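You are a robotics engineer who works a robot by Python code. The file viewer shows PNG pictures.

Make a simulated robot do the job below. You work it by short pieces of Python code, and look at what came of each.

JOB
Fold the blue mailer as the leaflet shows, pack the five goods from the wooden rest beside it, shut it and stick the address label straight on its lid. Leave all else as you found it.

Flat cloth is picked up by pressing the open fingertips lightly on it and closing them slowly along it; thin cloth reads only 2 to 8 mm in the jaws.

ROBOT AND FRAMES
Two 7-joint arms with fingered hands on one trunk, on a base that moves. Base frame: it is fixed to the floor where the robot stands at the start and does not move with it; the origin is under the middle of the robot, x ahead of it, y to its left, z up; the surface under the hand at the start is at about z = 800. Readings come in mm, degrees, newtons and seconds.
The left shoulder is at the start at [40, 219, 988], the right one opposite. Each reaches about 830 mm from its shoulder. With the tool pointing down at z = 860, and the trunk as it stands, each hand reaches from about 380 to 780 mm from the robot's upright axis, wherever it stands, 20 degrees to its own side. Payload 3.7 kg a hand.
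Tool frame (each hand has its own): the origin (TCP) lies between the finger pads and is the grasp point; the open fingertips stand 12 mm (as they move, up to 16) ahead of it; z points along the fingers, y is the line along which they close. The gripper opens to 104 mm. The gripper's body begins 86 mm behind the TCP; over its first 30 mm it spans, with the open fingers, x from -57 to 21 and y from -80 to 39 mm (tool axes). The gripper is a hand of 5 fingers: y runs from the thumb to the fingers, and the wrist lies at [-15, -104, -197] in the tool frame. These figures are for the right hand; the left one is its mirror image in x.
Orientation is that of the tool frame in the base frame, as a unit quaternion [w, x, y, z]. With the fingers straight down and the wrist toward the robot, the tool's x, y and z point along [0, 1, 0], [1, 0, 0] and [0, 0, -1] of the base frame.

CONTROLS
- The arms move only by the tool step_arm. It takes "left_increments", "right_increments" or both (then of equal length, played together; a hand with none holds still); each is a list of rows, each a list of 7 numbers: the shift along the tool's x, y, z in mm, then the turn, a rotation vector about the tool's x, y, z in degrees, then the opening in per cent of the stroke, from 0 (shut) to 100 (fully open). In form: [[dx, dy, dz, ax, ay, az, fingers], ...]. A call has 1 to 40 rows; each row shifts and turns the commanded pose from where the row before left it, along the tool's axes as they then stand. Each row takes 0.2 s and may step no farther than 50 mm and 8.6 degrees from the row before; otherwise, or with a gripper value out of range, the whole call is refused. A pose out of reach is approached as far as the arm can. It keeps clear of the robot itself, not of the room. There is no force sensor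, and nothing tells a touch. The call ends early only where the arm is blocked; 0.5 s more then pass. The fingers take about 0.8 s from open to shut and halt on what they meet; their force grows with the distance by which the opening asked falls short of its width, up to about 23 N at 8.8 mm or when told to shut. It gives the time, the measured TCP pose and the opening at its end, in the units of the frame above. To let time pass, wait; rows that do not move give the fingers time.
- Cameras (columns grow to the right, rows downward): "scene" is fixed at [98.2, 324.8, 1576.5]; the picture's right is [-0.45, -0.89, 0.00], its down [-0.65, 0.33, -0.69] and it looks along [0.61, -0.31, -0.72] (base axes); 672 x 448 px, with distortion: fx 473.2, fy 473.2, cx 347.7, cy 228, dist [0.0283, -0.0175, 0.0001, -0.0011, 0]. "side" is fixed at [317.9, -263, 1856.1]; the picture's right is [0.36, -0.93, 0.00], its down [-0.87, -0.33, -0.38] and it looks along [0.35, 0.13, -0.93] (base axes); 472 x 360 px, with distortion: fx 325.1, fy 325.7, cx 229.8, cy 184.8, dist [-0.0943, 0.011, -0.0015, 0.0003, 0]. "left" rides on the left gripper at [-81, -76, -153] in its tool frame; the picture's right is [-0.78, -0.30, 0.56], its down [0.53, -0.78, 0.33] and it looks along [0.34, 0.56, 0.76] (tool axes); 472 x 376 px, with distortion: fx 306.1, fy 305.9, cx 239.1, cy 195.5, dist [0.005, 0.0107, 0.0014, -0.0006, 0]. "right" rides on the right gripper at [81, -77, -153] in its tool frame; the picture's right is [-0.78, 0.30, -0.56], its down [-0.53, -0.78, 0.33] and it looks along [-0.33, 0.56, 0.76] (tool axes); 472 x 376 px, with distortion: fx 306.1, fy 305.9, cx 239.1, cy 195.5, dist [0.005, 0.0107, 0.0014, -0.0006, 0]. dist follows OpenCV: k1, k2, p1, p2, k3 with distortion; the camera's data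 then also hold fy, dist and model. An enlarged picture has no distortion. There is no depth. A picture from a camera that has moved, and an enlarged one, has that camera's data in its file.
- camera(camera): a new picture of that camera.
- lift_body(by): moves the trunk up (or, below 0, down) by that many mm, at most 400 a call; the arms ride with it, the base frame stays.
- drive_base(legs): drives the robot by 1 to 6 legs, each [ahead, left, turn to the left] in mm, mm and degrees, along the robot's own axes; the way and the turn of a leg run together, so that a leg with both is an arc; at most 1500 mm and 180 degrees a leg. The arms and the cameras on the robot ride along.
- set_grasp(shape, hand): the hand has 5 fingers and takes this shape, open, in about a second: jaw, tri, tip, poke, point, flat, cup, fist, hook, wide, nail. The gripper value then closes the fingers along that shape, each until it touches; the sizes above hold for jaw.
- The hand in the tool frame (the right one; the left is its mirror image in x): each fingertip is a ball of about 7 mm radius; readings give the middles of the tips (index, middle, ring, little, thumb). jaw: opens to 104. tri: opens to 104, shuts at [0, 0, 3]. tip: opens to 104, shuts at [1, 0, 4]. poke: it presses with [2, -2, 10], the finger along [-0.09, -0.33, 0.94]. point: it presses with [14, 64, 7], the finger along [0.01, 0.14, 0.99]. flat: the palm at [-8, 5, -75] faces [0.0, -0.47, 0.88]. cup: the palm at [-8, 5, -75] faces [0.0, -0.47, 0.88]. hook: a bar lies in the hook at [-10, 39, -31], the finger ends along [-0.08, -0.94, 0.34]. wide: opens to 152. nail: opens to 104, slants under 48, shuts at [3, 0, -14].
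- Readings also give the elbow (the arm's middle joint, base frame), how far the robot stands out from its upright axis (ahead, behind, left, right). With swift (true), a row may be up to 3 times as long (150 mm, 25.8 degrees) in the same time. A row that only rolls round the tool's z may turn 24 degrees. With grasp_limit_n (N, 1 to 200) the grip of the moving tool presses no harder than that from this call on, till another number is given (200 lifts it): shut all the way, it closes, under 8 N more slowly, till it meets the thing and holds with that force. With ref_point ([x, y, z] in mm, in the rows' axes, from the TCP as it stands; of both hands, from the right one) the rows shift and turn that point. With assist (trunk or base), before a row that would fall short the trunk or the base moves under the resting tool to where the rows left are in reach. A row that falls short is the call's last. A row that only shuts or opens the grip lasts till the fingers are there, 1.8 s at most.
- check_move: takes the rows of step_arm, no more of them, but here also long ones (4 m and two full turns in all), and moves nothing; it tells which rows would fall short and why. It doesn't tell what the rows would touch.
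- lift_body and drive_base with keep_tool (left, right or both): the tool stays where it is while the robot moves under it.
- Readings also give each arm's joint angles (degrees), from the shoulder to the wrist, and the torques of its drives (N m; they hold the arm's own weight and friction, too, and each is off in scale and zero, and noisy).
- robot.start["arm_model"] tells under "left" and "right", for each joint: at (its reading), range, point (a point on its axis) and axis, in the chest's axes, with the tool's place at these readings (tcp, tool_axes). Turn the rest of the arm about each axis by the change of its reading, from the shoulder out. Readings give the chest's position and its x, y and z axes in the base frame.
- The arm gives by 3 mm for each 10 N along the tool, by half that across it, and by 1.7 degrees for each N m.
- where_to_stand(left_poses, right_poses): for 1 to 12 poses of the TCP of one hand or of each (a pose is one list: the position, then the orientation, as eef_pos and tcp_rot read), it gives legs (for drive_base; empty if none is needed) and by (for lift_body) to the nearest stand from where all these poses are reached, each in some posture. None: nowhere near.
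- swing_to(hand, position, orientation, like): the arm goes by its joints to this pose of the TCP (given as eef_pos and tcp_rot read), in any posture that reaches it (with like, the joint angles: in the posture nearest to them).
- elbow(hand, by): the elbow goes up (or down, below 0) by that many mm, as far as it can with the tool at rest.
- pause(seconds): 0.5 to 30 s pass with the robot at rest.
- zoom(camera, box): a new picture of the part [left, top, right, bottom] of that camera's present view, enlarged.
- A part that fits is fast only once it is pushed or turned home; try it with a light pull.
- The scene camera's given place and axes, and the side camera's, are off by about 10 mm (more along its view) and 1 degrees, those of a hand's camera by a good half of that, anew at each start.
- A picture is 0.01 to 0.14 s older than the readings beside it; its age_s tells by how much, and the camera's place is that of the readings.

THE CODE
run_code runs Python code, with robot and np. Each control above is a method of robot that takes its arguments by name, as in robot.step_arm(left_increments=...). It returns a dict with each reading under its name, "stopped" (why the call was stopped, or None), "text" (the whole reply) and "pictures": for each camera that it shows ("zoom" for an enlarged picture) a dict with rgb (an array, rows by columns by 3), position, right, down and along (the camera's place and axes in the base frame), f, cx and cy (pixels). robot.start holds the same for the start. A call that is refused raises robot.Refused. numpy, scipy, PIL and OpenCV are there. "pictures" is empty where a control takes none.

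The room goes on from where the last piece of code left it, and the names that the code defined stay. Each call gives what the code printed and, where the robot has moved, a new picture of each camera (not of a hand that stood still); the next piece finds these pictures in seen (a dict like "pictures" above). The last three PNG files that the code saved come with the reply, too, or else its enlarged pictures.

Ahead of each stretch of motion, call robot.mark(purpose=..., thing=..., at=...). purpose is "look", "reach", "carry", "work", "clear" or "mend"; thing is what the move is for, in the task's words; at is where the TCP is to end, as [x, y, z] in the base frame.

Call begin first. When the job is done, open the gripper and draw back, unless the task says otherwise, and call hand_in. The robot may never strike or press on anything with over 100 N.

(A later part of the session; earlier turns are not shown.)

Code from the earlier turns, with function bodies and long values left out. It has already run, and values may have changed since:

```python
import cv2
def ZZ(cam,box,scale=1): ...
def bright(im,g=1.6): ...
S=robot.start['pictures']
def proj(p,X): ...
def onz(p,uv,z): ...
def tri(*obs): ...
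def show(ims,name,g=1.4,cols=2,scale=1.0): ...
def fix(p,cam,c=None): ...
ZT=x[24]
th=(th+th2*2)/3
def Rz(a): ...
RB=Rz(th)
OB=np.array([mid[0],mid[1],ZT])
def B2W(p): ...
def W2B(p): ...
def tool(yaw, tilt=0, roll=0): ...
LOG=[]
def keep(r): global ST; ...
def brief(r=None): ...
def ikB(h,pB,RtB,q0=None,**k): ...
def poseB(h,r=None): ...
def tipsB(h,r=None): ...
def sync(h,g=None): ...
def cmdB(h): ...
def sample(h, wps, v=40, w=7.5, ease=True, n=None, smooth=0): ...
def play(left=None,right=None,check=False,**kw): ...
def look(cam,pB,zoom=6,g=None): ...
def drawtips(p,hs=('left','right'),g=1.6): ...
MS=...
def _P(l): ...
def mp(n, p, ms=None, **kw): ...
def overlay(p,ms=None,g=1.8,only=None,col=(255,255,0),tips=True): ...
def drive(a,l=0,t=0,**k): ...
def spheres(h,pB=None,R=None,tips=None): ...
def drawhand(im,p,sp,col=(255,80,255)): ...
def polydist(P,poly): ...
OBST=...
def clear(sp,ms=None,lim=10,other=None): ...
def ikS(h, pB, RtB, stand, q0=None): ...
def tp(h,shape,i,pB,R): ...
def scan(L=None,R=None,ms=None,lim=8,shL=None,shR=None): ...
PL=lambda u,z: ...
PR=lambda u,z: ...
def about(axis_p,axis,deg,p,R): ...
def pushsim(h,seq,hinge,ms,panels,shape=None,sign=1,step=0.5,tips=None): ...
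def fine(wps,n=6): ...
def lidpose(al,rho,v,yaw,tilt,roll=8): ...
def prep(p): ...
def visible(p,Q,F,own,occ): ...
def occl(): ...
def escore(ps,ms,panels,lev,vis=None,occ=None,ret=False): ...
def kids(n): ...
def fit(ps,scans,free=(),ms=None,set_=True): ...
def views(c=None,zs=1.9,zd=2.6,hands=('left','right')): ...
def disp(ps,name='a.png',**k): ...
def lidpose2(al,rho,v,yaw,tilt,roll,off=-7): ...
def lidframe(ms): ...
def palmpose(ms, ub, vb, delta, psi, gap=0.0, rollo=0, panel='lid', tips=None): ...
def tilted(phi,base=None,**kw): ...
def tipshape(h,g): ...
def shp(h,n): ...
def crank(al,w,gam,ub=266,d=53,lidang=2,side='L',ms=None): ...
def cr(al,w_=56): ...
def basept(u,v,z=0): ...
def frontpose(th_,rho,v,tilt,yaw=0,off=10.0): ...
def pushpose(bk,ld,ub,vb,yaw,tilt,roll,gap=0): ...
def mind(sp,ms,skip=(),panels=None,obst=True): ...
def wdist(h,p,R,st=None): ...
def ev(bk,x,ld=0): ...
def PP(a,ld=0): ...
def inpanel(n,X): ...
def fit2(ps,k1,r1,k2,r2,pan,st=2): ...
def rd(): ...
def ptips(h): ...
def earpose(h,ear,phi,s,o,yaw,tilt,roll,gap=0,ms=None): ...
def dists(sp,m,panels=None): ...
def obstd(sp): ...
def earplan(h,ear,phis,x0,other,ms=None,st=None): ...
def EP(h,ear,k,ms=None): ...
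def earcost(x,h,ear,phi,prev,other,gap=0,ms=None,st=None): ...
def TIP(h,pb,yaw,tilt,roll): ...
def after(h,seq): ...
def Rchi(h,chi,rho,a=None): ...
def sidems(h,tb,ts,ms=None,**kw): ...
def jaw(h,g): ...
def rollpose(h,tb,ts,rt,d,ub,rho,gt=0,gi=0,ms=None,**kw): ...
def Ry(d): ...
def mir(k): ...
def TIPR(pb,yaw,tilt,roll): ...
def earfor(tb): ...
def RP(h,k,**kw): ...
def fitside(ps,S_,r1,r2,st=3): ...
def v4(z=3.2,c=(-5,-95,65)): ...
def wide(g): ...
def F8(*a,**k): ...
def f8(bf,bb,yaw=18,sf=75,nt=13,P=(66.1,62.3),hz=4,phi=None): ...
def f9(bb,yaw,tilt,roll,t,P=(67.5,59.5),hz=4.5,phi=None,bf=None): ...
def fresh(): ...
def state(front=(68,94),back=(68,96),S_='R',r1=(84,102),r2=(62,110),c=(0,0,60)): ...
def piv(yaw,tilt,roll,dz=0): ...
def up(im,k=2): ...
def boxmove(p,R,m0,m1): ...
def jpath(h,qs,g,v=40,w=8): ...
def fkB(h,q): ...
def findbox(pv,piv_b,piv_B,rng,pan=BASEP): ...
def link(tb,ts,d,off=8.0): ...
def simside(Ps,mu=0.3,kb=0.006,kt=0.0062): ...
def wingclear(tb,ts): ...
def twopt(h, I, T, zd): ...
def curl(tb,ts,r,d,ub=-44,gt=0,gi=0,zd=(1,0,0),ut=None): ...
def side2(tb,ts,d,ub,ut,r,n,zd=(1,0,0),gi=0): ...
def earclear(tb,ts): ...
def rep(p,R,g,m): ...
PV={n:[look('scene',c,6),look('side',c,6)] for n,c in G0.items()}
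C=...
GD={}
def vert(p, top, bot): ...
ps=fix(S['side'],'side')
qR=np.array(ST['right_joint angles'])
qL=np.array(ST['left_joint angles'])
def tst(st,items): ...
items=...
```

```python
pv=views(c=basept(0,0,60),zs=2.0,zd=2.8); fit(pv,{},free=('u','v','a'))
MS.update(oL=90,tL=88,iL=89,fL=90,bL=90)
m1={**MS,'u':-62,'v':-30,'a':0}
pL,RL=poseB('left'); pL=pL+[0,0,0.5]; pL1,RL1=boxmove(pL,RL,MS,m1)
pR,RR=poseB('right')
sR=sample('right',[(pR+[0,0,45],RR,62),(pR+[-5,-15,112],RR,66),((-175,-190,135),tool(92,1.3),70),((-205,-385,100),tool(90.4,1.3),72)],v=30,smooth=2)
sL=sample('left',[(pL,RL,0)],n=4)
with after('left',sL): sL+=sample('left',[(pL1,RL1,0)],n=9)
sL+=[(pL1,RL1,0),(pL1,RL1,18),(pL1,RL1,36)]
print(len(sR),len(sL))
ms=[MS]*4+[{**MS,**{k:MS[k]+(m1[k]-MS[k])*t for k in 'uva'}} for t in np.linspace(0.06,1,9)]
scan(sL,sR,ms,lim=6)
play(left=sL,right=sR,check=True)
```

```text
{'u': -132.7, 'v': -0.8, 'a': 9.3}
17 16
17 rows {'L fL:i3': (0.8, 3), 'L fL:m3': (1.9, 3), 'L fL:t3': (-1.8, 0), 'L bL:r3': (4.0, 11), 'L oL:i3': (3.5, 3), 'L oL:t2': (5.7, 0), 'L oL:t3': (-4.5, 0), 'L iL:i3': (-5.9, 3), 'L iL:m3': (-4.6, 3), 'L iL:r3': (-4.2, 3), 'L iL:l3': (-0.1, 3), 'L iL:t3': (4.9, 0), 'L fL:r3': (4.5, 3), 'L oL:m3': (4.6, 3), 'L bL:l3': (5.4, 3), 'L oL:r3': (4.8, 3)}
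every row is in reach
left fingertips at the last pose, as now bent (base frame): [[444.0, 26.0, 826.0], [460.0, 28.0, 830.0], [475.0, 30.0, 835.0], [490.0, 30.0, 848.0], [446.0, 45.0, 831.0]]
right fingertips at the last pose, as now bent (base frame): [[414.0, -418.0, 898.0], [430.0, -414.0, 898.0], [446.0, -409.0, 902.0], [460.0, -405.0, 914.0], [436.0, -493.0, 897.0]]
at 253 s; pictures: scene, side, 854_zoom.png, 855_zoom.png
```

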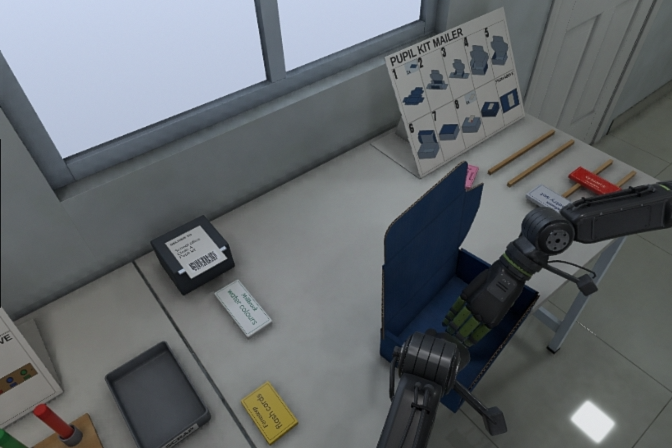

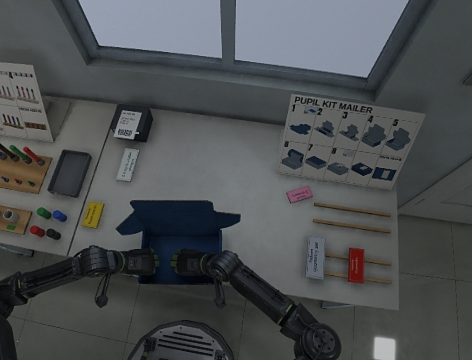

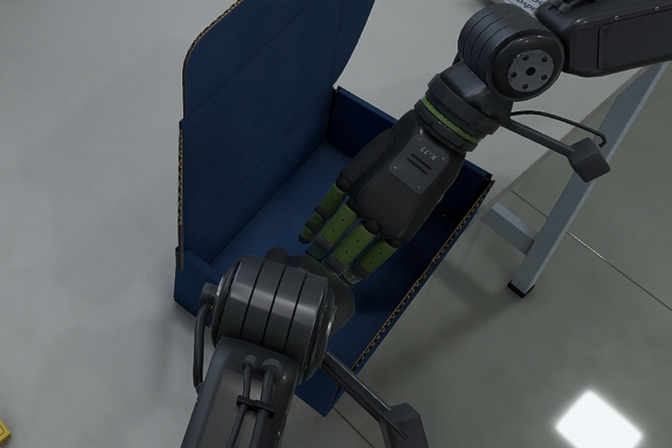

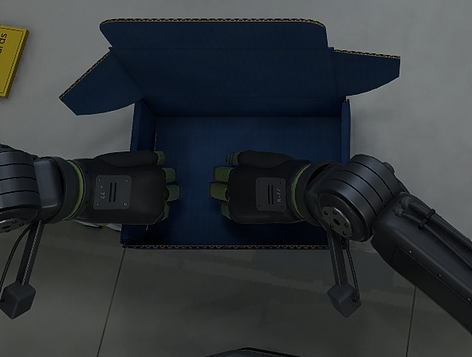

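```python
robot.mark(purpose='carry',thing='mailer',at=B2W(pL1).tolist())
play(left=sL,right=sR); MS.update(m1); brief()
pv=views(c=basept(0,0,60),zs=2.0,zd=2.8,hands=('left',)); fit(pv,{},free=('u','v','a')); fit(pv,{},free=('front','back','lid','wL','wR','tuck','oL','oR'))
c=look('side',mp('base',(0,90,20)),6)
show([overlay(p) for p in pv]+[bright(c['rgb'],1.9)],'a.png',g=1)
```

```text
left at [-88.8  90.3  26.9] err [-1.2 -0.9 -1.2] ang [ 0.1  0.3 -0. ] gap 38.2
right at [-206.8 -386.7   98.3] err [-1.8 -1.7 -1.7] ang [ 0.2 -0.   0.3] gap 75.4
left B [-88.8  90.3  26.9] gap 38.2 jaw q [58.0, 33.0, -67.0, 88.0, 77.0, -65.0, -48.0] tq [14.72, 1.41, 4.86, 2.17, 0.49, 0.16, 0.18]
right B [-206.8 -386.7   98.3] gap 75.4 jaw q [61.0, 78.0, -70.0, 89.0, 124.0, -78.0, -88.0] tq [11.46, 4.11, 6.58, 2.15, 0.66, -0.26, 0.11]
t 257.3 base [-34.1, -153.8, 11.6] chest [-28.2, -152.6, 1176.5]
{'u': -57.5, 'v': -29.9, 'a': 1.9}
{'front': 88.5, 'back': 85.0, 'lid': 2.5, 'wL': 37.8, 'wR': 0.5, 'tuck': -1.2, 'oL': 88.8, 'oR': 89.5}
at 257 s; pictures: scene, right, left, side, a.png
```

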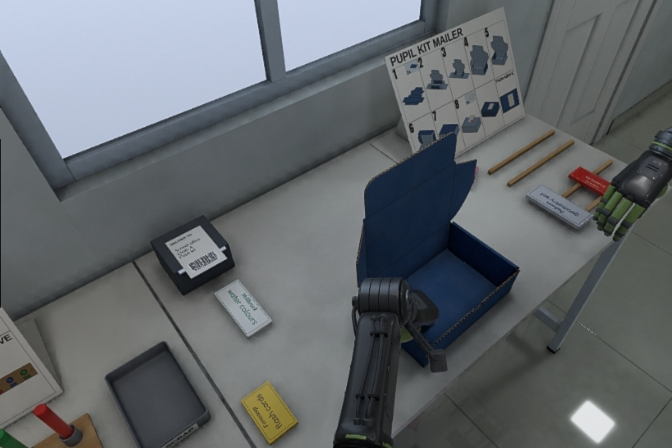

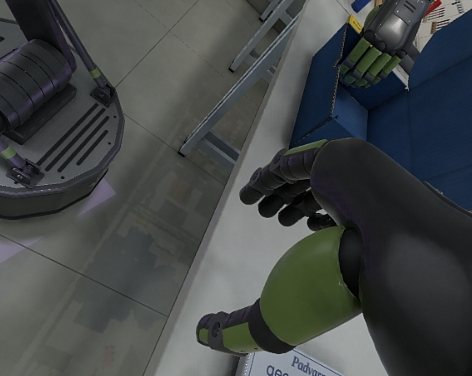

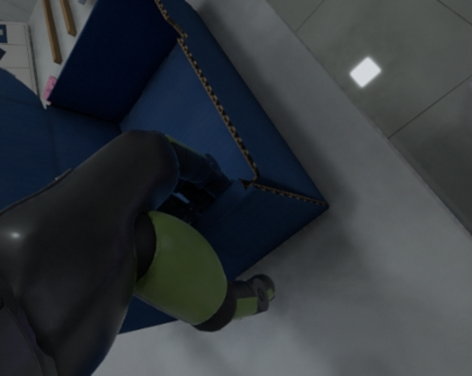

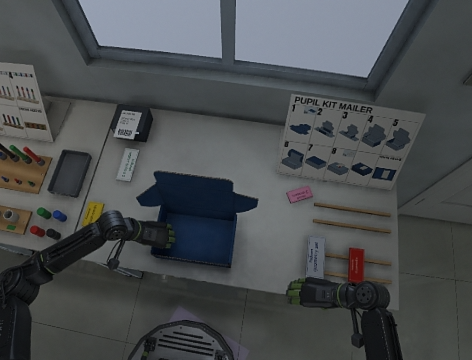

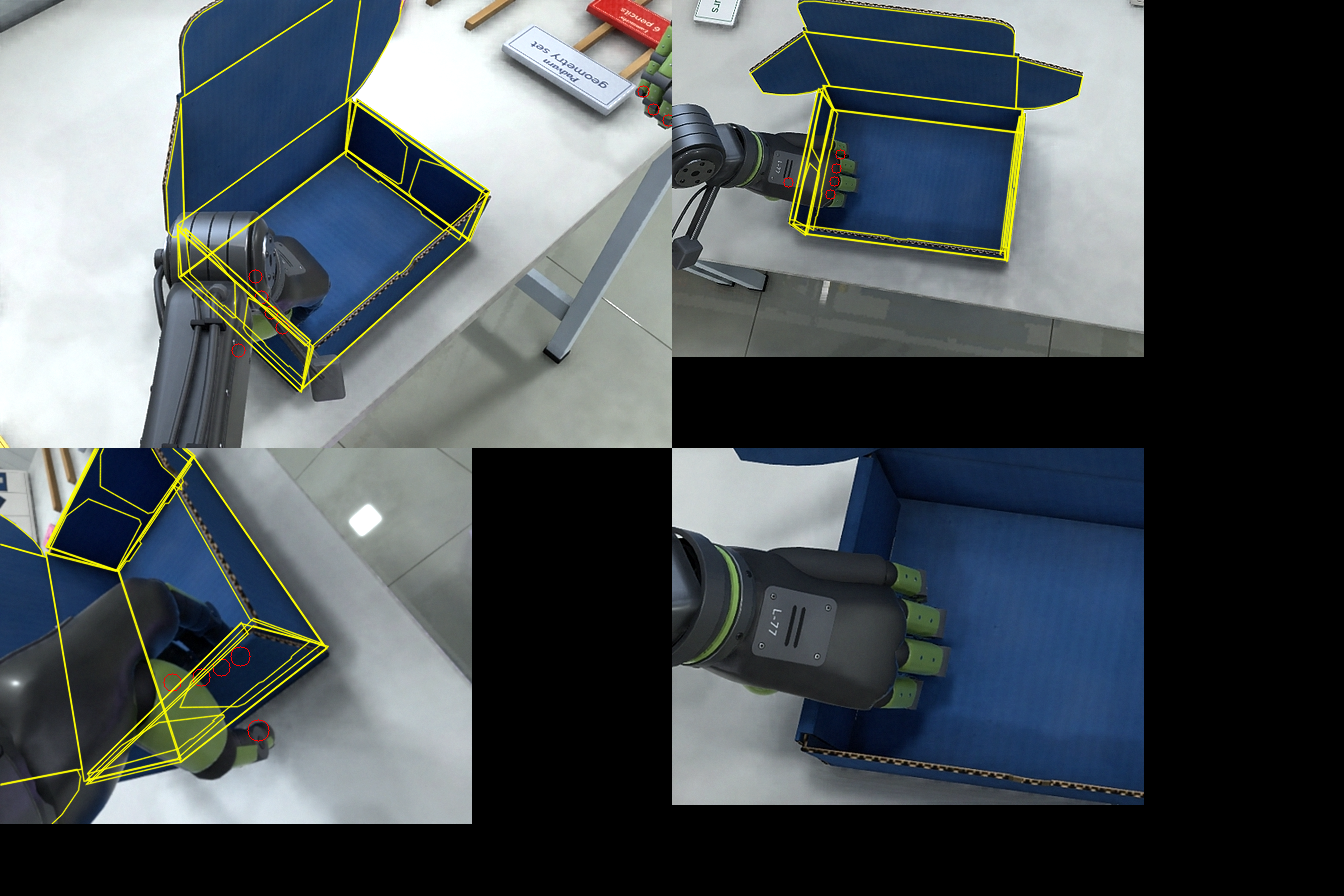

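```python
OBST.update({'water':((107,234),(248,302),(0,9)),'flash':((-79,11),(317,372),(0,9)),'eras':((110,200),(-402,-308),(0,9)),'geo':((-127,13),(-452,-396),(0,19)),'pen':((-121,-11),(-581,-533),(0,19)),'label':((239,352),(252,328),(71,73))})
pL,RL,g=cmdB('left')
RW=tool(-89.2,1.3)
for r in (-6,6): print(r,(RW@Ry(r))[:,2])
RW6=RW@Ry(6) if (RW@Ry(6))[0,2]>0 else RW@Ry(-6)
sL=sample('left',[(pL+[-4,1,35],RL,40),(pL+[-14,8,84],RL,48),((-108,200,122),RW6,70),((-78,275,108),RW6,72)],v=30,smooth=2)
scan(sL,None,MS,lim=10,shL='jaw'); play(left=sL,check=True)
print(ikB('left',*sL[-1][:2]), wdist('left',*sL[-1][:2]))
```

```text
-6 [-0.1 -0.  -1. ]
6 [ 0.1 -0.  -1. ]
10 rows {'L iL:i3': (5.5, 2), 'L iL:m3': (8.1, 2), 'L tL:i3': (5.8, 2), 'L tL:m3': (8.3, 2)}
every row is in reach
left fingertips at the last pose, as now bent (base frame): [[420.0, 192.0, 907.0], [436.0, 195.0, 909.0], [451.0, 199.0, 914.0], [466.0, 200.0, 928.0], [414.0, 245.0, 907.0]]
(array([ 57.9,  51.6, -51.6,  77.6, 103.1, -79.4, -74. ]), np.float64(0.0017775998145230698)) 506.8796316630272
at 257 s; pictures: scene, side
```

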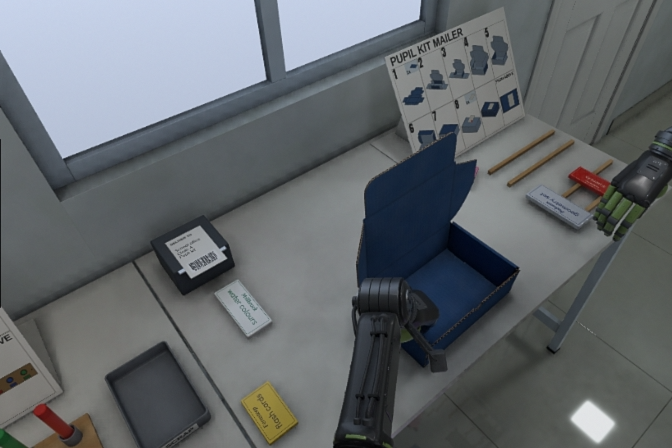

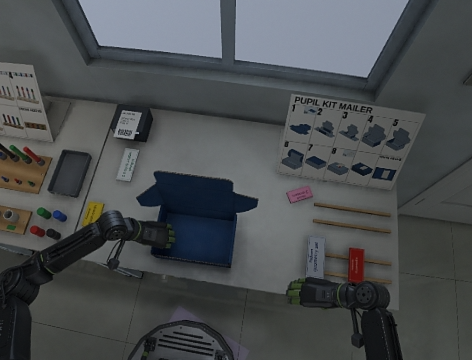

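```python
robot.mark(purpose='clear',thing='mailer',at=B2W(sL[-1][0]).tolist())
play(left=sL)
pv=views(c=basept(0,0,60),zs=2.0,zd=2.8); fit(pv,{},free=('u','v','a')); fit(pv,{},free=('front','back','lid','wL','wR','tuck','oL','oR','iL'))
c=look('side',mp('base',(0,90,20)),6); d=look('scene',mp('base',(0,-90,20)),5)
show([overlay(p) for p in pv[:2]]+[bright(c['rgb'],2.0),bright(d['rgb'],2.0)],'a.png',g=1)
```

```text
left at [-79.4 273.8 109. ] err [-1.4 -1.2  1. ] ang [-0.   0.1 -0.1] gap 72.6
{'u': -57.6, 'v': -29.7, 'a': 1.8}
{'front': 88.2, 'back': 85.0, 'lid': 2.5, 'wL': 36.8, 'wR': -0.2, 'tuck': -1.8, 'oL': 89.2, 'oR': 89.5, 'iL': 90.8}
at 260 s; pictures: scene, left, side, a.png
```

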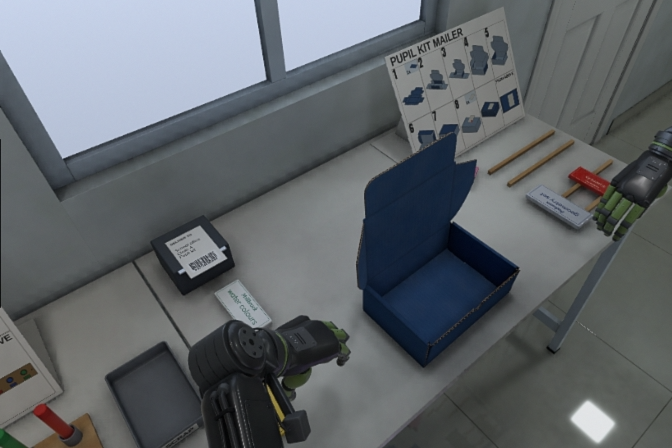

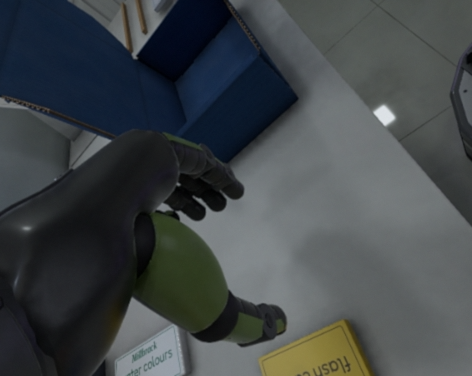

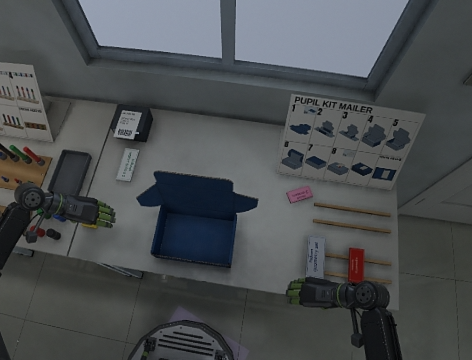

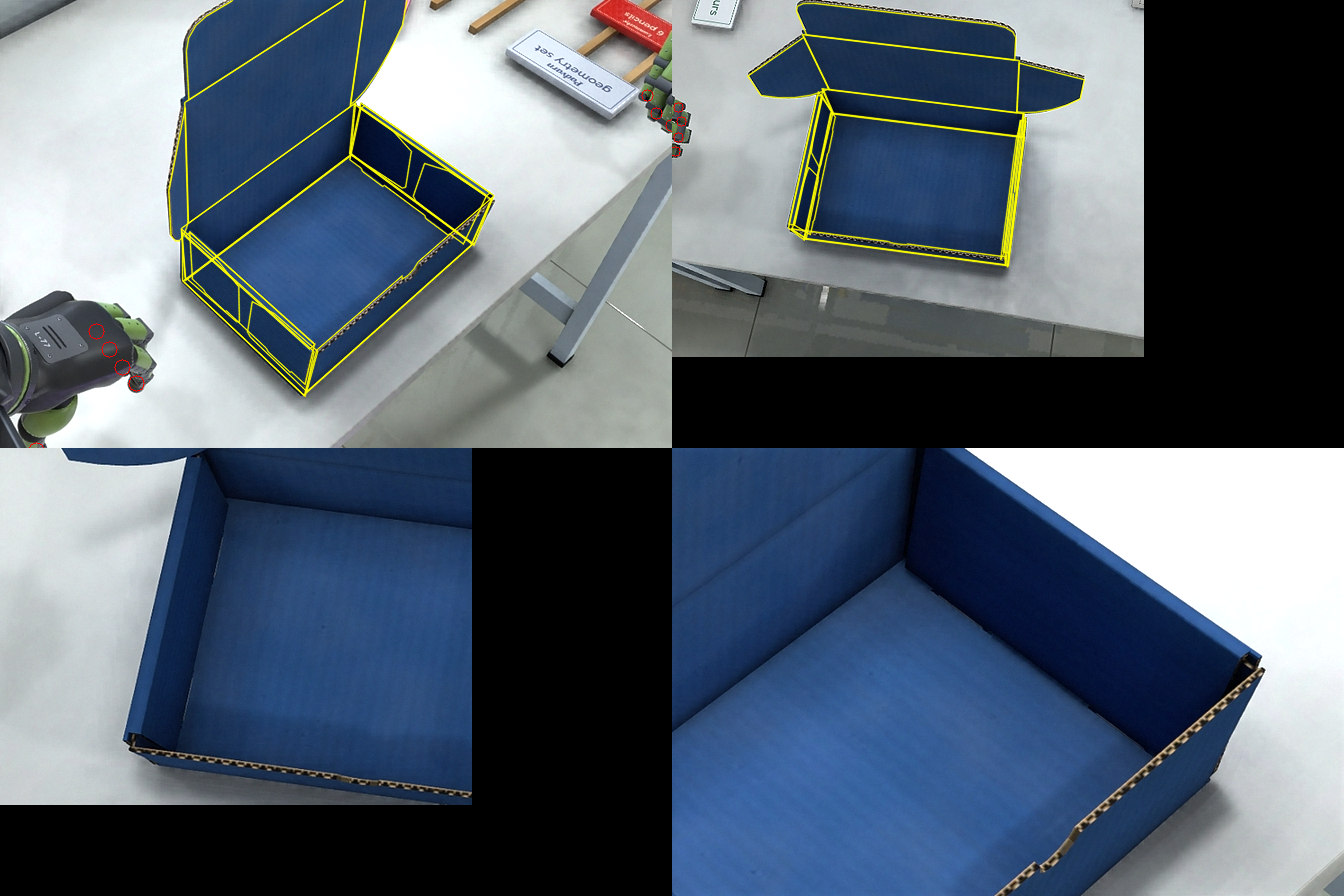

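```python
a=ZZ('scene',[408,118,478,165]); b=ZZ('scene',[458,85,528,132]); c=ZZ('side',[278,140,340,187]); d=ZZ('side',[335,146,397,193])
show([a['rgb'],b['rgb'],c['rgb'],d['rgb']],'a.png',g=1.3)
```

```text
at 260 s; pictures: a.png
```

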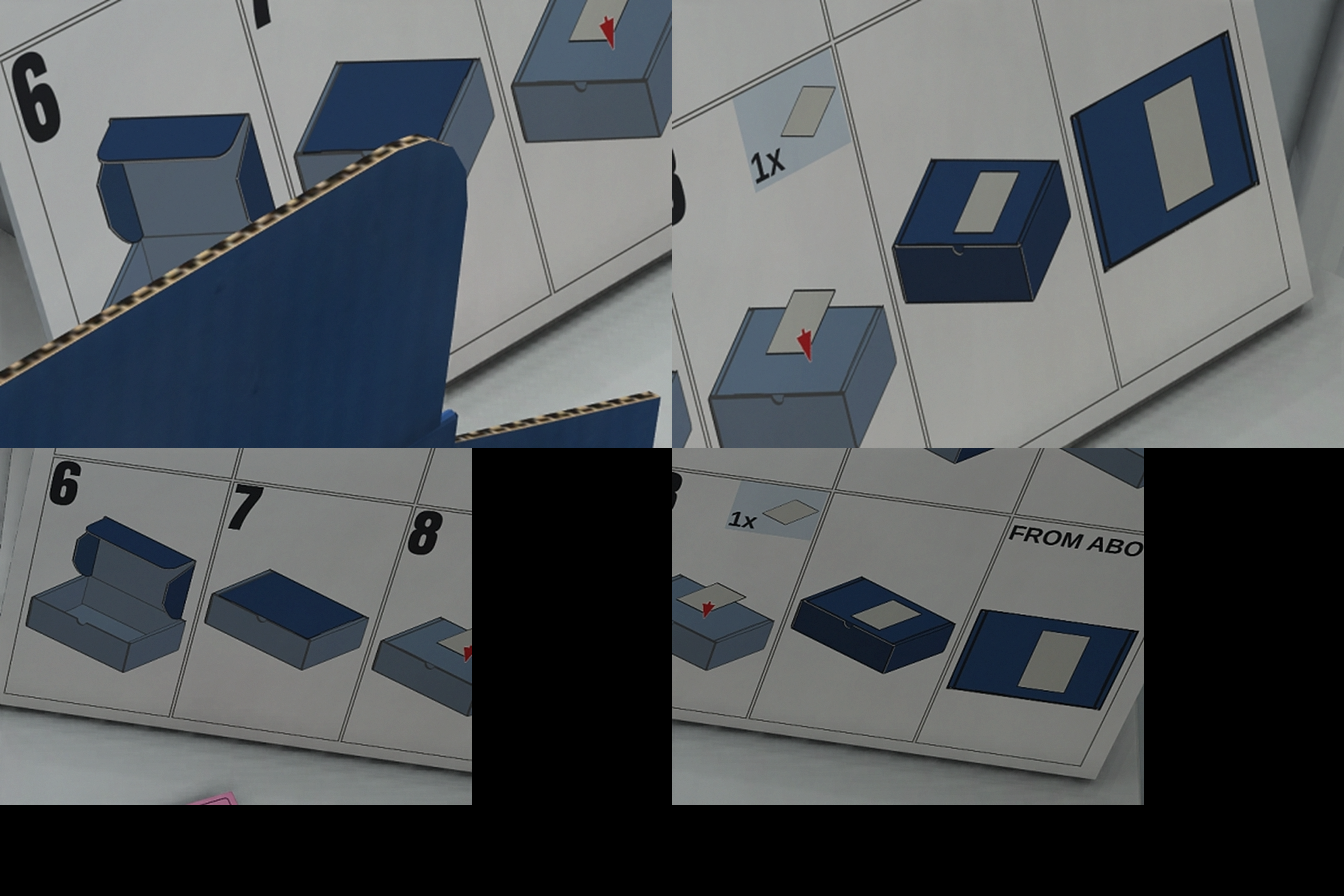

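```python
robot.mark(purpose='reach',thing='geometry set',at=B2W([-39,-387,98]).tolist())
r=drive(168,0,0); print(r['text'][:300]); brief()
for h in('left','right'): print(h,cmdB(h)[0]-poseB(h)[0])
b=W2B([*ST['robot x, y, heading'][:2],ZT]); stand=(b[0],b[1],ST['robot x, y, heading'][2]-np.degrees(th),ST['chest position'][2]); print(stand)
def drawgood(im,p,n,col=(0,255,0),c=None,a=None):
    g=GD[n]; c=g['c'] if c is None else np.array(c,float); R=Rz(np.radians(g['a'] if a is None else a))
    Q=np.array([[1,1,0],[1,-1,0],[-1,-1,0],[-1,1,0],[1,1,0]])*[g['L']/2,g['W']/2,0]@R.T+c; Q=np.vstack([np.linspace(x,y,8) for x,y in zip(Q,Q[1:])]); W=B2W(Q)
    ok=((W-p['position'])@p['along'])>0.55*np.linalg.norm(W-p['position'],axis=1); uv=proj(p,W)
    for i in range(len(uv)-1):
        if ok[i] and ok[i+1]: cv2.line(im,tuple((uv[i]*16).astype(int).tolist()),tuple((uv[i+1]*16).astype(int).tolist()),col,1,cv2.LINE_AA,4)
    return im
def gview(p,g=1.3):
    im=np.ascontiguousarray(drawtips(p,g=g,hs=('left','right')))
    for n in GD: drawgood(im,p,n)
    return im
hc=lambda h: fix(robot.camera(camera=h)['pictures'][h],h)
show([gview(look('side',GD['geo']['c'],4)),gview(look('side',GD['wat']['c'],4)),gview(hc('right')),gview(hc('left'))],'a.png',g=1)
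```

```text
base B [-428.2    0.9    0. ] 0.03657761414210903
t: 261.8
left_eef_pos: [584.1, 250.3, 909.8]
left_tcp_rot: [0.004, 0.993, 0.107, 0.052]
left_finger_gap: 72.6
left_shape: jaw
left_fingertips: [[-5.6, 44.7, 4.3], [10.8, 44.4, 3.9], [27.8, 44.8, 0.2], [41.6, 42.9, -11.4], [0.3, -45.2, 2.6]]
left_joint angles: [57.8, 51.5, -51.3, 78.5, 102.6, -79.6, 
left B [ 88.7 273.1 107.4] gap 72.6 jaw q [58.0, 52.0, -51.0, 78.0, 103.0, -80.0, -73.0] tq [13.05, 5.01, 5.37, 1.39, 1.03, 0.05, 0.19]
right B [ -38.3 -386.7   99. ] gap 75.4 jaw q [61.0, 78.0, -70.0, 89.0, 123.0, -78.0, -88.0] tq [10.07, 4.92, 6.22, 2.03, 0.86, -0.16, 0.09]
t 261.8 base [132.2, -120.0, 11.6] chest [134.9, -117.7, 1175.7]
left [2.5 2.6 0.6]
right [3.7 2.2 1. ]
(np.float64(-428.20892720720224), np.float64(0.9063590841853908), np.float64(0.03657761414210903), 1175.7)
Traceback (most recent call last):
  File "code173", line 17, in <module>
    show([gview(look('side',GD['geo']['c'],4)),gview(look('side',GD['wat']['c'],4)),gview(hc('right')),gview(hc('left'))],'a.png',g=1)
          ~~~~~^^^^^^^^^^^^^^^^^^^^^^^^^^^^^^^
  File "code173", line 14, in gview
    for n in GD: drawgood(im,p,n)
                 ~~~~~~~~^^^^^^^^
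  File "code173", line 7, in drawgood
    Q=np.array([[1,1,0],[1,-1,0],[-1,-1,0],[-1,1,0],[1,1,0]])*[g['L']/2,g['W']/2,0]@R.T+c; Q=np.vstack([np.linspace(x,y,8) for x,y in zip(Q,Q[1:])]); W=B2W(Q)
                                                                                                                                                        ~~~^^^
  File "code11", line 17, in B2W
    def B2W(p): return OB+RB@np.array(p,float)
                          ~~^~~~~~~~~~~~~~~~~~
ValueError: matmul: Input operand 1 has a mismatch in its core dimension 0, with gufunc signature (n?,k),(k,m?)->(n?,m?) (size 32 is different from 3)
at 262 s; pictures: scene, right, left, side, 881_zoom.png
```

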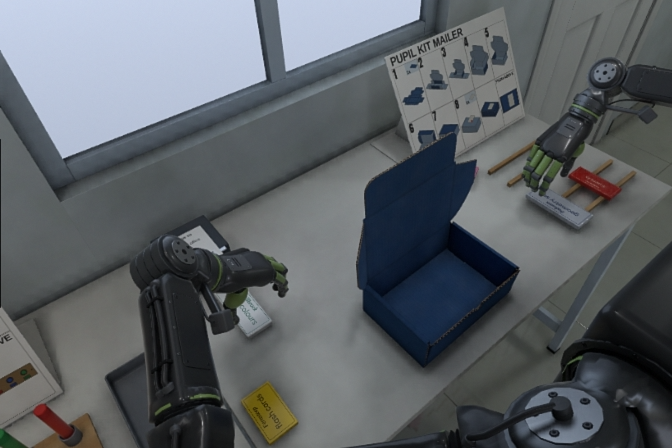

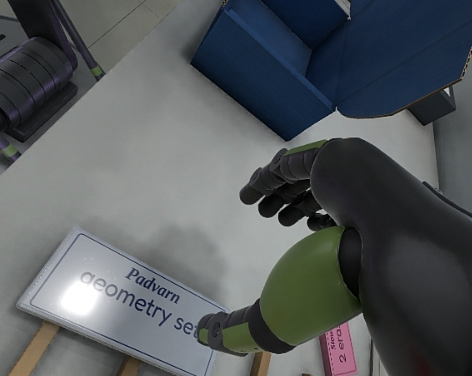

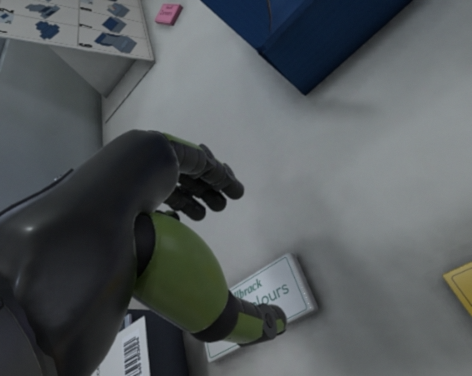

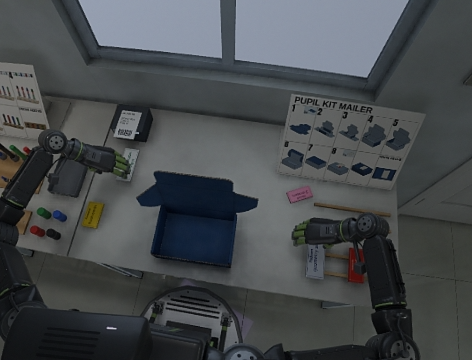

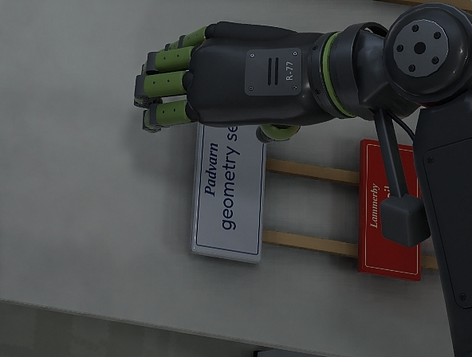

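```python
def drawgood(im,p,n,col=(255,0,255),c=None,a=None):
    g=GD[n]; c=g['c'] if c is None else np.array(c,float); R=Rz(np.radians(g['a'] if a is None else a))
    Q=np.array([[1,1,0],[1,-1,0],[-1,-1,0],[-1,1,0],[1,1,0]])*[g['L']/2,g['W']/2,0]@R.T+c; Q=np.vstack([np.linspace(x,y,8) for x,y in zip(Q,Q[1:])]); W=OB+Q@RB.T
    ok=((W-p['position'])@p['along'])>0.55*np.linalg.norm(W-p['position'],axis=1); uv=proj(p,W)
    for i in range(len(uv)-1):
        if ok[i] and ok[i+1]: cv2.line(im,tuple((uv[i]*16).astype(int).tolist()),tuple((uv[i+1]*16).astype(int).tolist()),col,1,cv2.LINE_AA,4)
    return im
for h in('left','right'): sync(h)
show([gview(look('right',GD['geo']['c'],1.8)),gview(look('left',GD['wat']['c']-[30,0,0],2.2)),gview(hc('right')),gview(hc('left'))],'a.png',g=1,scale=1.4)
```

```text
at 262 s; pictures: a.png
```

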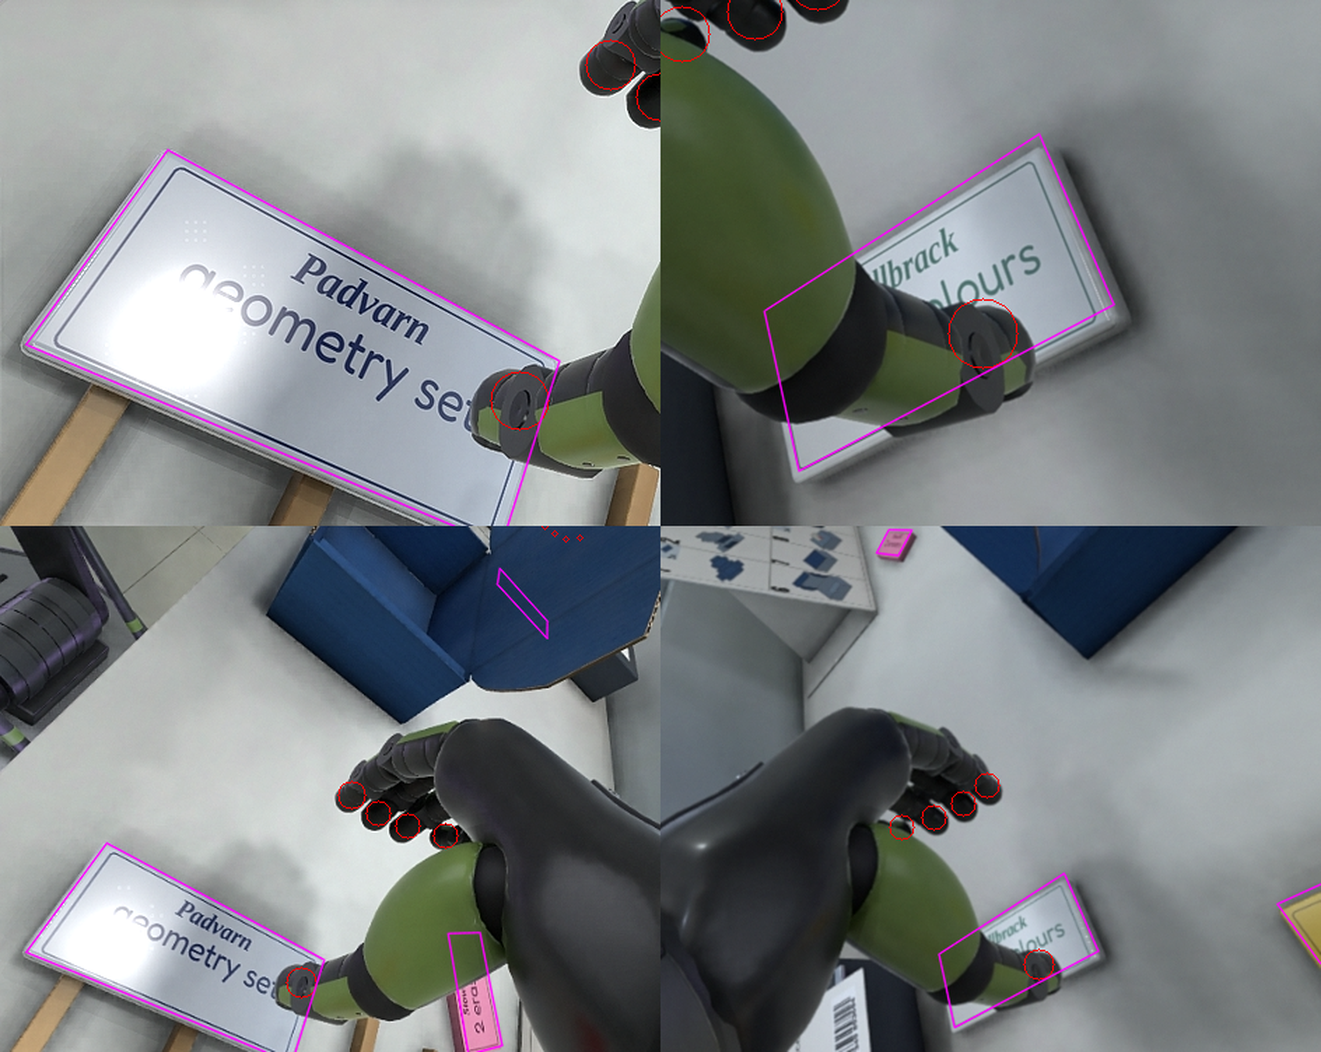

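```python
GD['geo']['c'][2]=18.5; GD['geo']['c'][1]=-424.2; GD['wat']['c'][2]=8.5; GD['fla']['c'][2]=8.5; GD['era']['c'][2]=8.3
RG=tool(90.4,1.3); pG=np.array([-68,-424.2,18.0])
RWg=tool(-89.2,1.3)@Ry(3.5); pW=np.array([150,275.3,8.8])
for h,p,R in(('right',pG,RG),('left',pW,RWg)):
    print(h,wdist(h,p,R),ikB(h,p,R)); print(np.round(jaw(h,55)@R.T+p,1).tolist())
sR=sample('right',[((-66,-421,55),RG,74),(pG+[0,0,10],RG,74)],v=22,smooth=1); sL=sample('left',[((146,275,52),RWg,72),(pW+[0,0,10],RWg,72)],v=22,smooth=1)
scan(sL+[(pW,RWg,72)],sR+[(pG,RG,74)],MS,lim=12,shL='jaw',shR='jaw')
play(left=sL+[(pW,RWg,72)],right=sR+[(pG,RG,74)],check=True)
for v in (40,44,48):
    for h,sv in(('right',-1),('left',1)):
        p=basept(-10,sv*v,11); R=tool(-sv*90+MS['a'],1.3); print(h,v,clear(spheres(h,p,R,jaw(h,66)),MS,10),ikB(h,p,R)[0].round())
```

```text
right 488.7183456911667 (array([  51.1,   78.8,  -73.5,   81.8,  126.6,  -71.1, -102.9]), np.float64(0.0008951801268845056))
[[-74.5, -388.8, 14.8], [-57.3, -388.6, 14.8], [-40.6, -387.6, 18.1], [-25.4, -388.7, 34.3], [-67.8, -460.0, 14.7]]
left 590.8130484028137 (array([ 61.2,  32.6, -55. ,  40.1,  99.8, -79.8, -94.4]), np.float64(0.00472728689593968))
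[[144.5, 239.8, 5.2], [161.7, 240.0, 6.3], [178.2, 239.3, 10.6], [192.3, 240.7, 27.7], [149.6, 311.1, 5.5]]
8 rows {'R geo:t3': (9.1, 6), 'L table:t3': (-2.1, 7), 'L water:t3': (7.7, 7), 'R table:t3': (7.1, 6)}
every row is in reach
left fingertips at the last pose, as now bent (base frame): [[645.0, 220.0, 809.0], [662.0, 224.0, 810.0], [679.0, 227.0, 815.0], [691.0, 232.0, 828.0], [632.0, 308.0, 808.0]]
right fingertips at the last pose, as now bent (base frame): [[554.0, -423.0, 817.0], [570.0, -419.0, 817.0], [586.0, -415.0, 821.0], [601.0, -412.0, 834.0], [578.0, -509.0, 816.0]]
right 40 {'base:i3': 0.4, 'base:m3': 0.4, 'base:r3': 3.6, 'base:t3': -1.3, 'fR:t1': 9.3, 'tR:t1': 9.1, 'iR:t1': 5.5, 'iR:t2': 9.5, 'table:t3': 0.2} [ 52.  45. -75. 111.  83. -54. -37.]
left 40 {'base:i3': 0.4, 'base:m3': 0.4, 'base:r3': 3.6, 'base:t3': -1.3, 'wL:wrist': -9.8, 'fL:t1': 9.3, 'tL:t1': 9.4, 'iL:t1': 6.1, 'table:t3': 0.2} [ 39.  31. -60. 110.  66. -66. -27.]
right 44 {'base:i3': 0.4, 'base:m3': 0.4, 'base:r3': 3.6, 'base:t3': -1.3, 'fR:t1': 5.3, 'fR:t2': 9.3, 'oR:t1': 8.6, 'tR:t1': 5.5, 'tR:t2': 9.5, 'iR:t1': 1.5, 'iR:t2': 5.5, 'iR:t3': 8.6, 'table:t3': 0.2} [ 52.  46. -75. 111.  83. -54. -38.]
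left 44 {'base:i3': 0.4, 'base:m3': 0.4, 'base:r3': 3.6, 'base:t3': -1.3, 'wL:wrist': -11.2, 'fL:t1': 5.3, 'fL:t2': 9.3, 'oL:t1': 8.9, 'tL:t1': 5.8, 'tL:t2': 9.8, 'iL:t1': 2.1, 'iL:t2': 6.1, 'table:t3': 0.2} [ 39.  32. -60. 110.  67. -66. -27.]
right 48 {'base:i3': 0.4, 'base:m3': 0.4, 'base:r3': 3.6, 'base:t3': -1.3, 'fR:t1': 1.3, 'fR:t2': 5.3, 'oR:t1': 4.6, 'oR:t2': 8.6, 'tR:t1': 2.1, 'tR:t2': 6.1, 'iR:t1': -2.5, 'iR:t2': 1.5, 'iR:t3': 4.6, 'table:t3': 0.2} [ 52.  46. -75. 111.  84. -54. -38.]
left 48 {'base:i3': 0.4, 'base:m3': 0.4, 'base:r3': 3.6, 'base:t3': -1.3, 'wL:wrist': -12.2, 'fL:t1': 1.3, 'fL:t2': 5.3, 'oL:t1': 4.9, 'oL:t2': 8.9, 'tL:t1': 2.4, 'tL:t2': 6.4, 'iL:t1': -1.9, 'iL:t2': 2.1, 'iL:t3': 6.3, 'table:t3': 0.2} [ 39.  33. -60. 111.  67. -66. -28.]
at 262 s; pictures: scene, side
```

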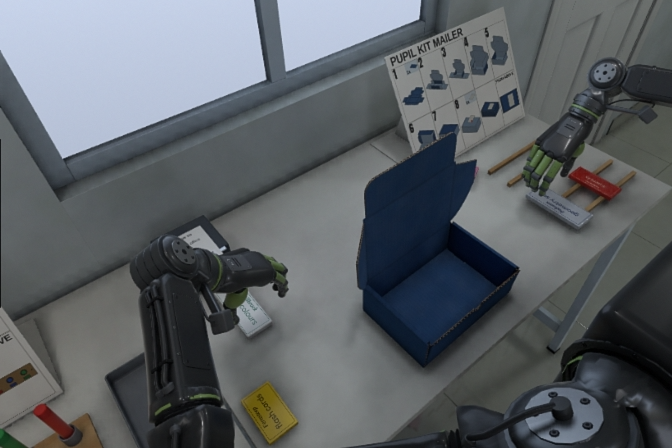

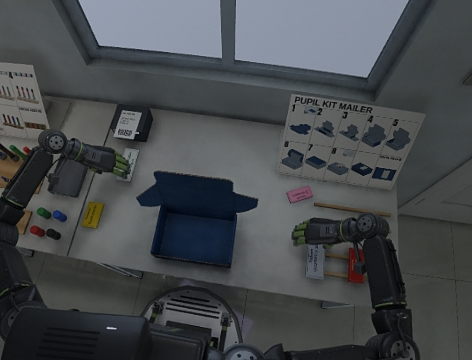

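```python
def err(h): return poseB(h)[0]-cmdB(h)[0]
robot.mark(purpose='reach',thing='geometry set and water colours',at=B2W(pG).tolist())
play(left=sL,right=sR)
eL,eR=err('left'),err('right')
def down(h,p,R,g,e,close=(55,35,0)):
    c=cmdB(h)[0]; t=p-e
    return [(c+(t-c)*0.65,R,g),(t,R,g),(t,R,g-4)]+[(t,R,x) for x in close]
play(left=down('left',pW,RWg,72,eL),right=down('right',pG,RG,74,eR)); brief()
print(tipsB('left'));print(tipsB('right'))
show([gview(look('right',pG,2.2)),gview(look('left',pW,2.2)),gview(look('scene',pG,6)),gview(look('side',pW,6))],'a.png',g=1)
```

```text
left at [146.8 273.2  19. ] err [-3.2 -2.1  0.2] ang [-0. -0. -0.] gap 72.6
right at [ -68.4 -426.    27.9] err [-0.4 -1.8 -0.1] ang [-0.1 -0.   0.2] gap 77.5
left at [152.  277.   11.2] err [-1.2 -0.4  2.6] ang [ 0.2 -0.1 -0.1] gap 46.6
right at [ -69.1 -424.    17.4] err [-1.5 -1.6 -0.7] ang [-0.1 -0.   0.3] gap 48.3
left B [152.  277.   11.2] gap 46.6 jaw q [61.0, 32.0, -53.0, 40.0, 98.0, -80.0, -94.0] tq [14.75, 2.02, 1.71, 1.95, 0.99, -0.48, 0.2]
right B [ -69.1 -424.    17.4] gap 48.3 jaw q [50.0, 79.0, -73.0, 82.0, 126.0, -71.0, -103.0] tq [9.91, 6.96, 5.93, 1.52, 0.76, -0.37, 0.09]
t 266.5 base [132.1, -120.0, 11.6] chest [133.0, -118.5, 1176.8]
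[[146.5 244.7   7.2]
 [162.7 244.6   8.9]
 [180.2 243.9  13.4]
 [192.7 249.4  26. ]
 [151.8 309.7   7.4]]
[[ -75.6 -391.    13.8]
 [ -58.6 -390.9   15. ]
 [ -41.4 -391.2   17.8]
 [ -26.3 -395.1   29.5]
 [ -69.5 -458.2   13.6]]
at 267 s; pictures: scene, right, left, side, a.png
```

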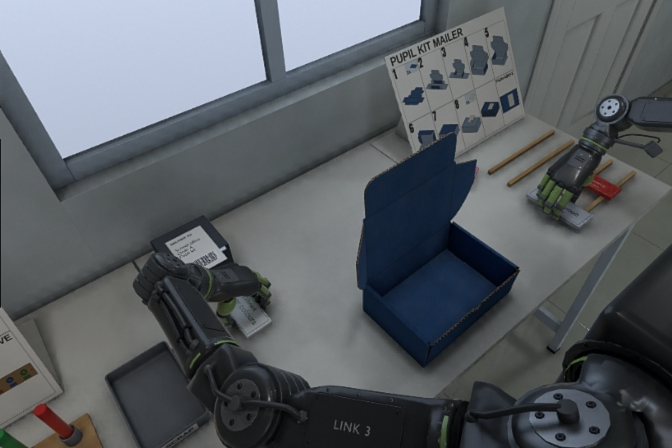

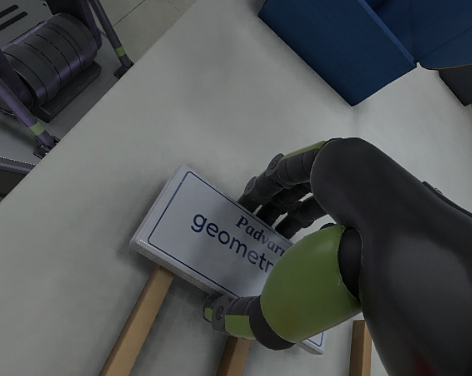

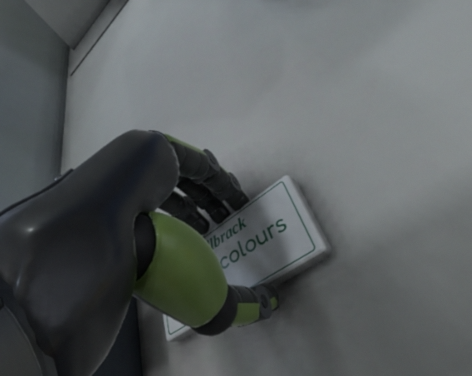

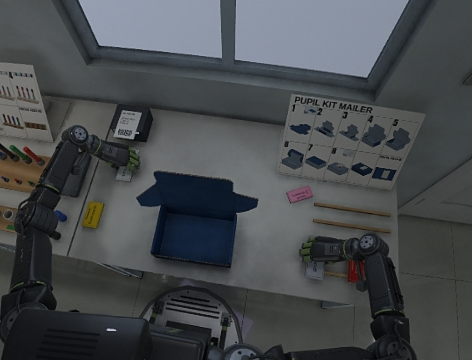

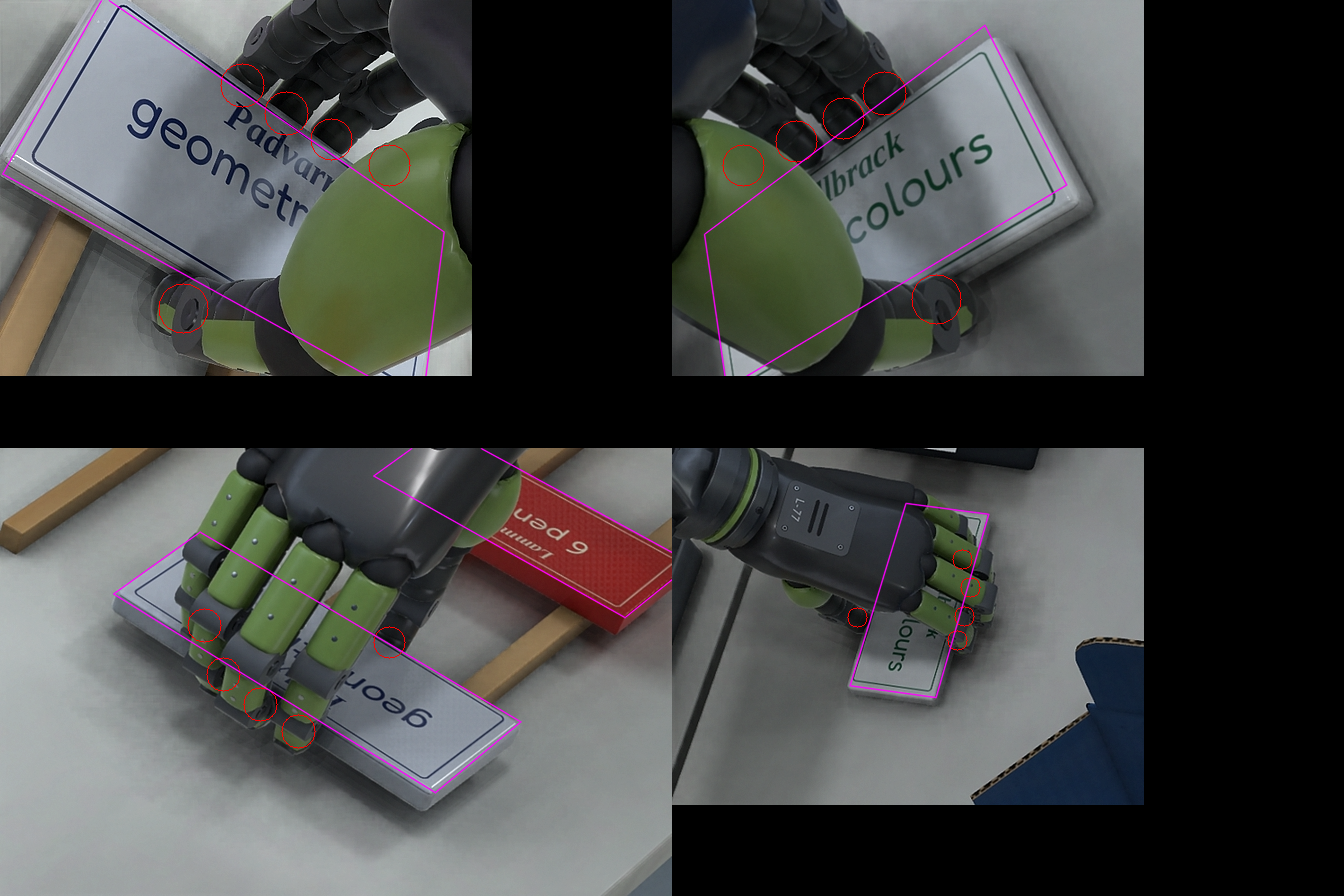

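```python
def hold(h,n,c=None,a=None):
    p,R=poseB(h); g=GD[n]; c=g['c'] if c is None else np.array(c,float)
    HOLD[h]=(n,R.T@(c-p),R.T@Rz(np.radians(g['a'] if a is None else a)))
def placeat(h,ub,vb,zs,da=0):
    # TCP pose that lays the held thing at box (ub,vb); the TCP ends 13 over the surface zs
    n,o,Ro=HOLD[h]; R=Rz(np.radians(MS['a']+da))@Ro.T; p=basept(ub,vb,0)-R@o; p[2]=zs+13; return p,R
def carried(h):
    n,o,Ro=HOLD[h]; p,R=poseB(h); Q=R@Ro; GD[n]['c']=p+R@o; GD[n]['a']=np.degrees(np.arctan2(Q[1,0],Q[0,0]))
HOLD={}
hold('right','geo',(-57.5,-424.6,18.5),0.4); hold('left','wat',(170,277,8.5),0.8)
pP,RP_=placeat('right',2,-42,0); pQ,RQ=placeat('left',0,42,0); print(pP,pQ)
cR=cmdB('right'); cL=cmdB('left')
sR=sample('right',[(cR[0]+[0,0,8],None,0),(cR[0]+[0,0,22],None,0)],n=3)
with after('right',sR): sR+=sample('right',[((-69,-400,80),None,0),((-68,-290,120),RP_,0),((pP[0],pP[1]-25,120),RP_,0),((pP[0],pP[1],104),RP_,0)],v=36,smooth=2)
sL=sample('left',[(cL[0]+[0,0,8],None,0),(cL[0]+[0,0,22],None,0)],n=3)
with after('left',sL): sL+=sample('left',[((120,277,70),None,0),((10,262,105),RQ,0),((-75,225,118),RQ,0)],n=len(sR)-3,smooth=2)
scan(sL,sR,MS,lim=14); play(left=sL,right=sR,check=True)
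robot.mark(purpose='carry',thing='geometry set',at=B2W(pP).tolist())
play(left=sL,right=sR); carried('left'); carried('right')
show([gview(look('right',GD['geo']['c'],1.6)),gview(look('left',GD['wat']['c'],1.6)),gview(look('scene',GD['geo']['c'],3)),gview(look('side',GD['geo']['c'],4))],'a.png',g=1)
```

```text
[-65.9 -71.3  13. ] [-77.  12.  13.]
15 rows {'L table:t3': (2.7, 0), 'L water:i3': (-4.3, 0), 'R table:t3': (12.2, 0), 'R geo:t3': (-4.3, 0), 'L water:t3': (10.4, 2)}
every row is in reach
left fingertips at the last pose, as now bent (base frame): [[433.0, 138.0, 918.0], [450.0, 141.0, 919.0], [466.0, 145.0, 924.0], [478.0, 152.0, 937.0], [424.0, 202.0, 918.0]]
right fingertips at the last pose, as now bent (base frame): [[486.0, -88.0, 903.0], [503.0, -84.0, 903.0], [519.0, -80.0, 907.0], [535.0, -82.0, 919.0], [507.0, -152.0, 903.0]]
left at [-77.6 222.2 119. ] err [-2.6 -2.8  1. ] ang [-0.1  0.1  0.1] gap 46.6
right at [-67.4 -69.5 103.4] err [-1.5  1.8 -0.6] ang [-0.1 -0.1 -0.1] gap 47.5
at 271 s; pictures: scene, right, left, side, a.png
```

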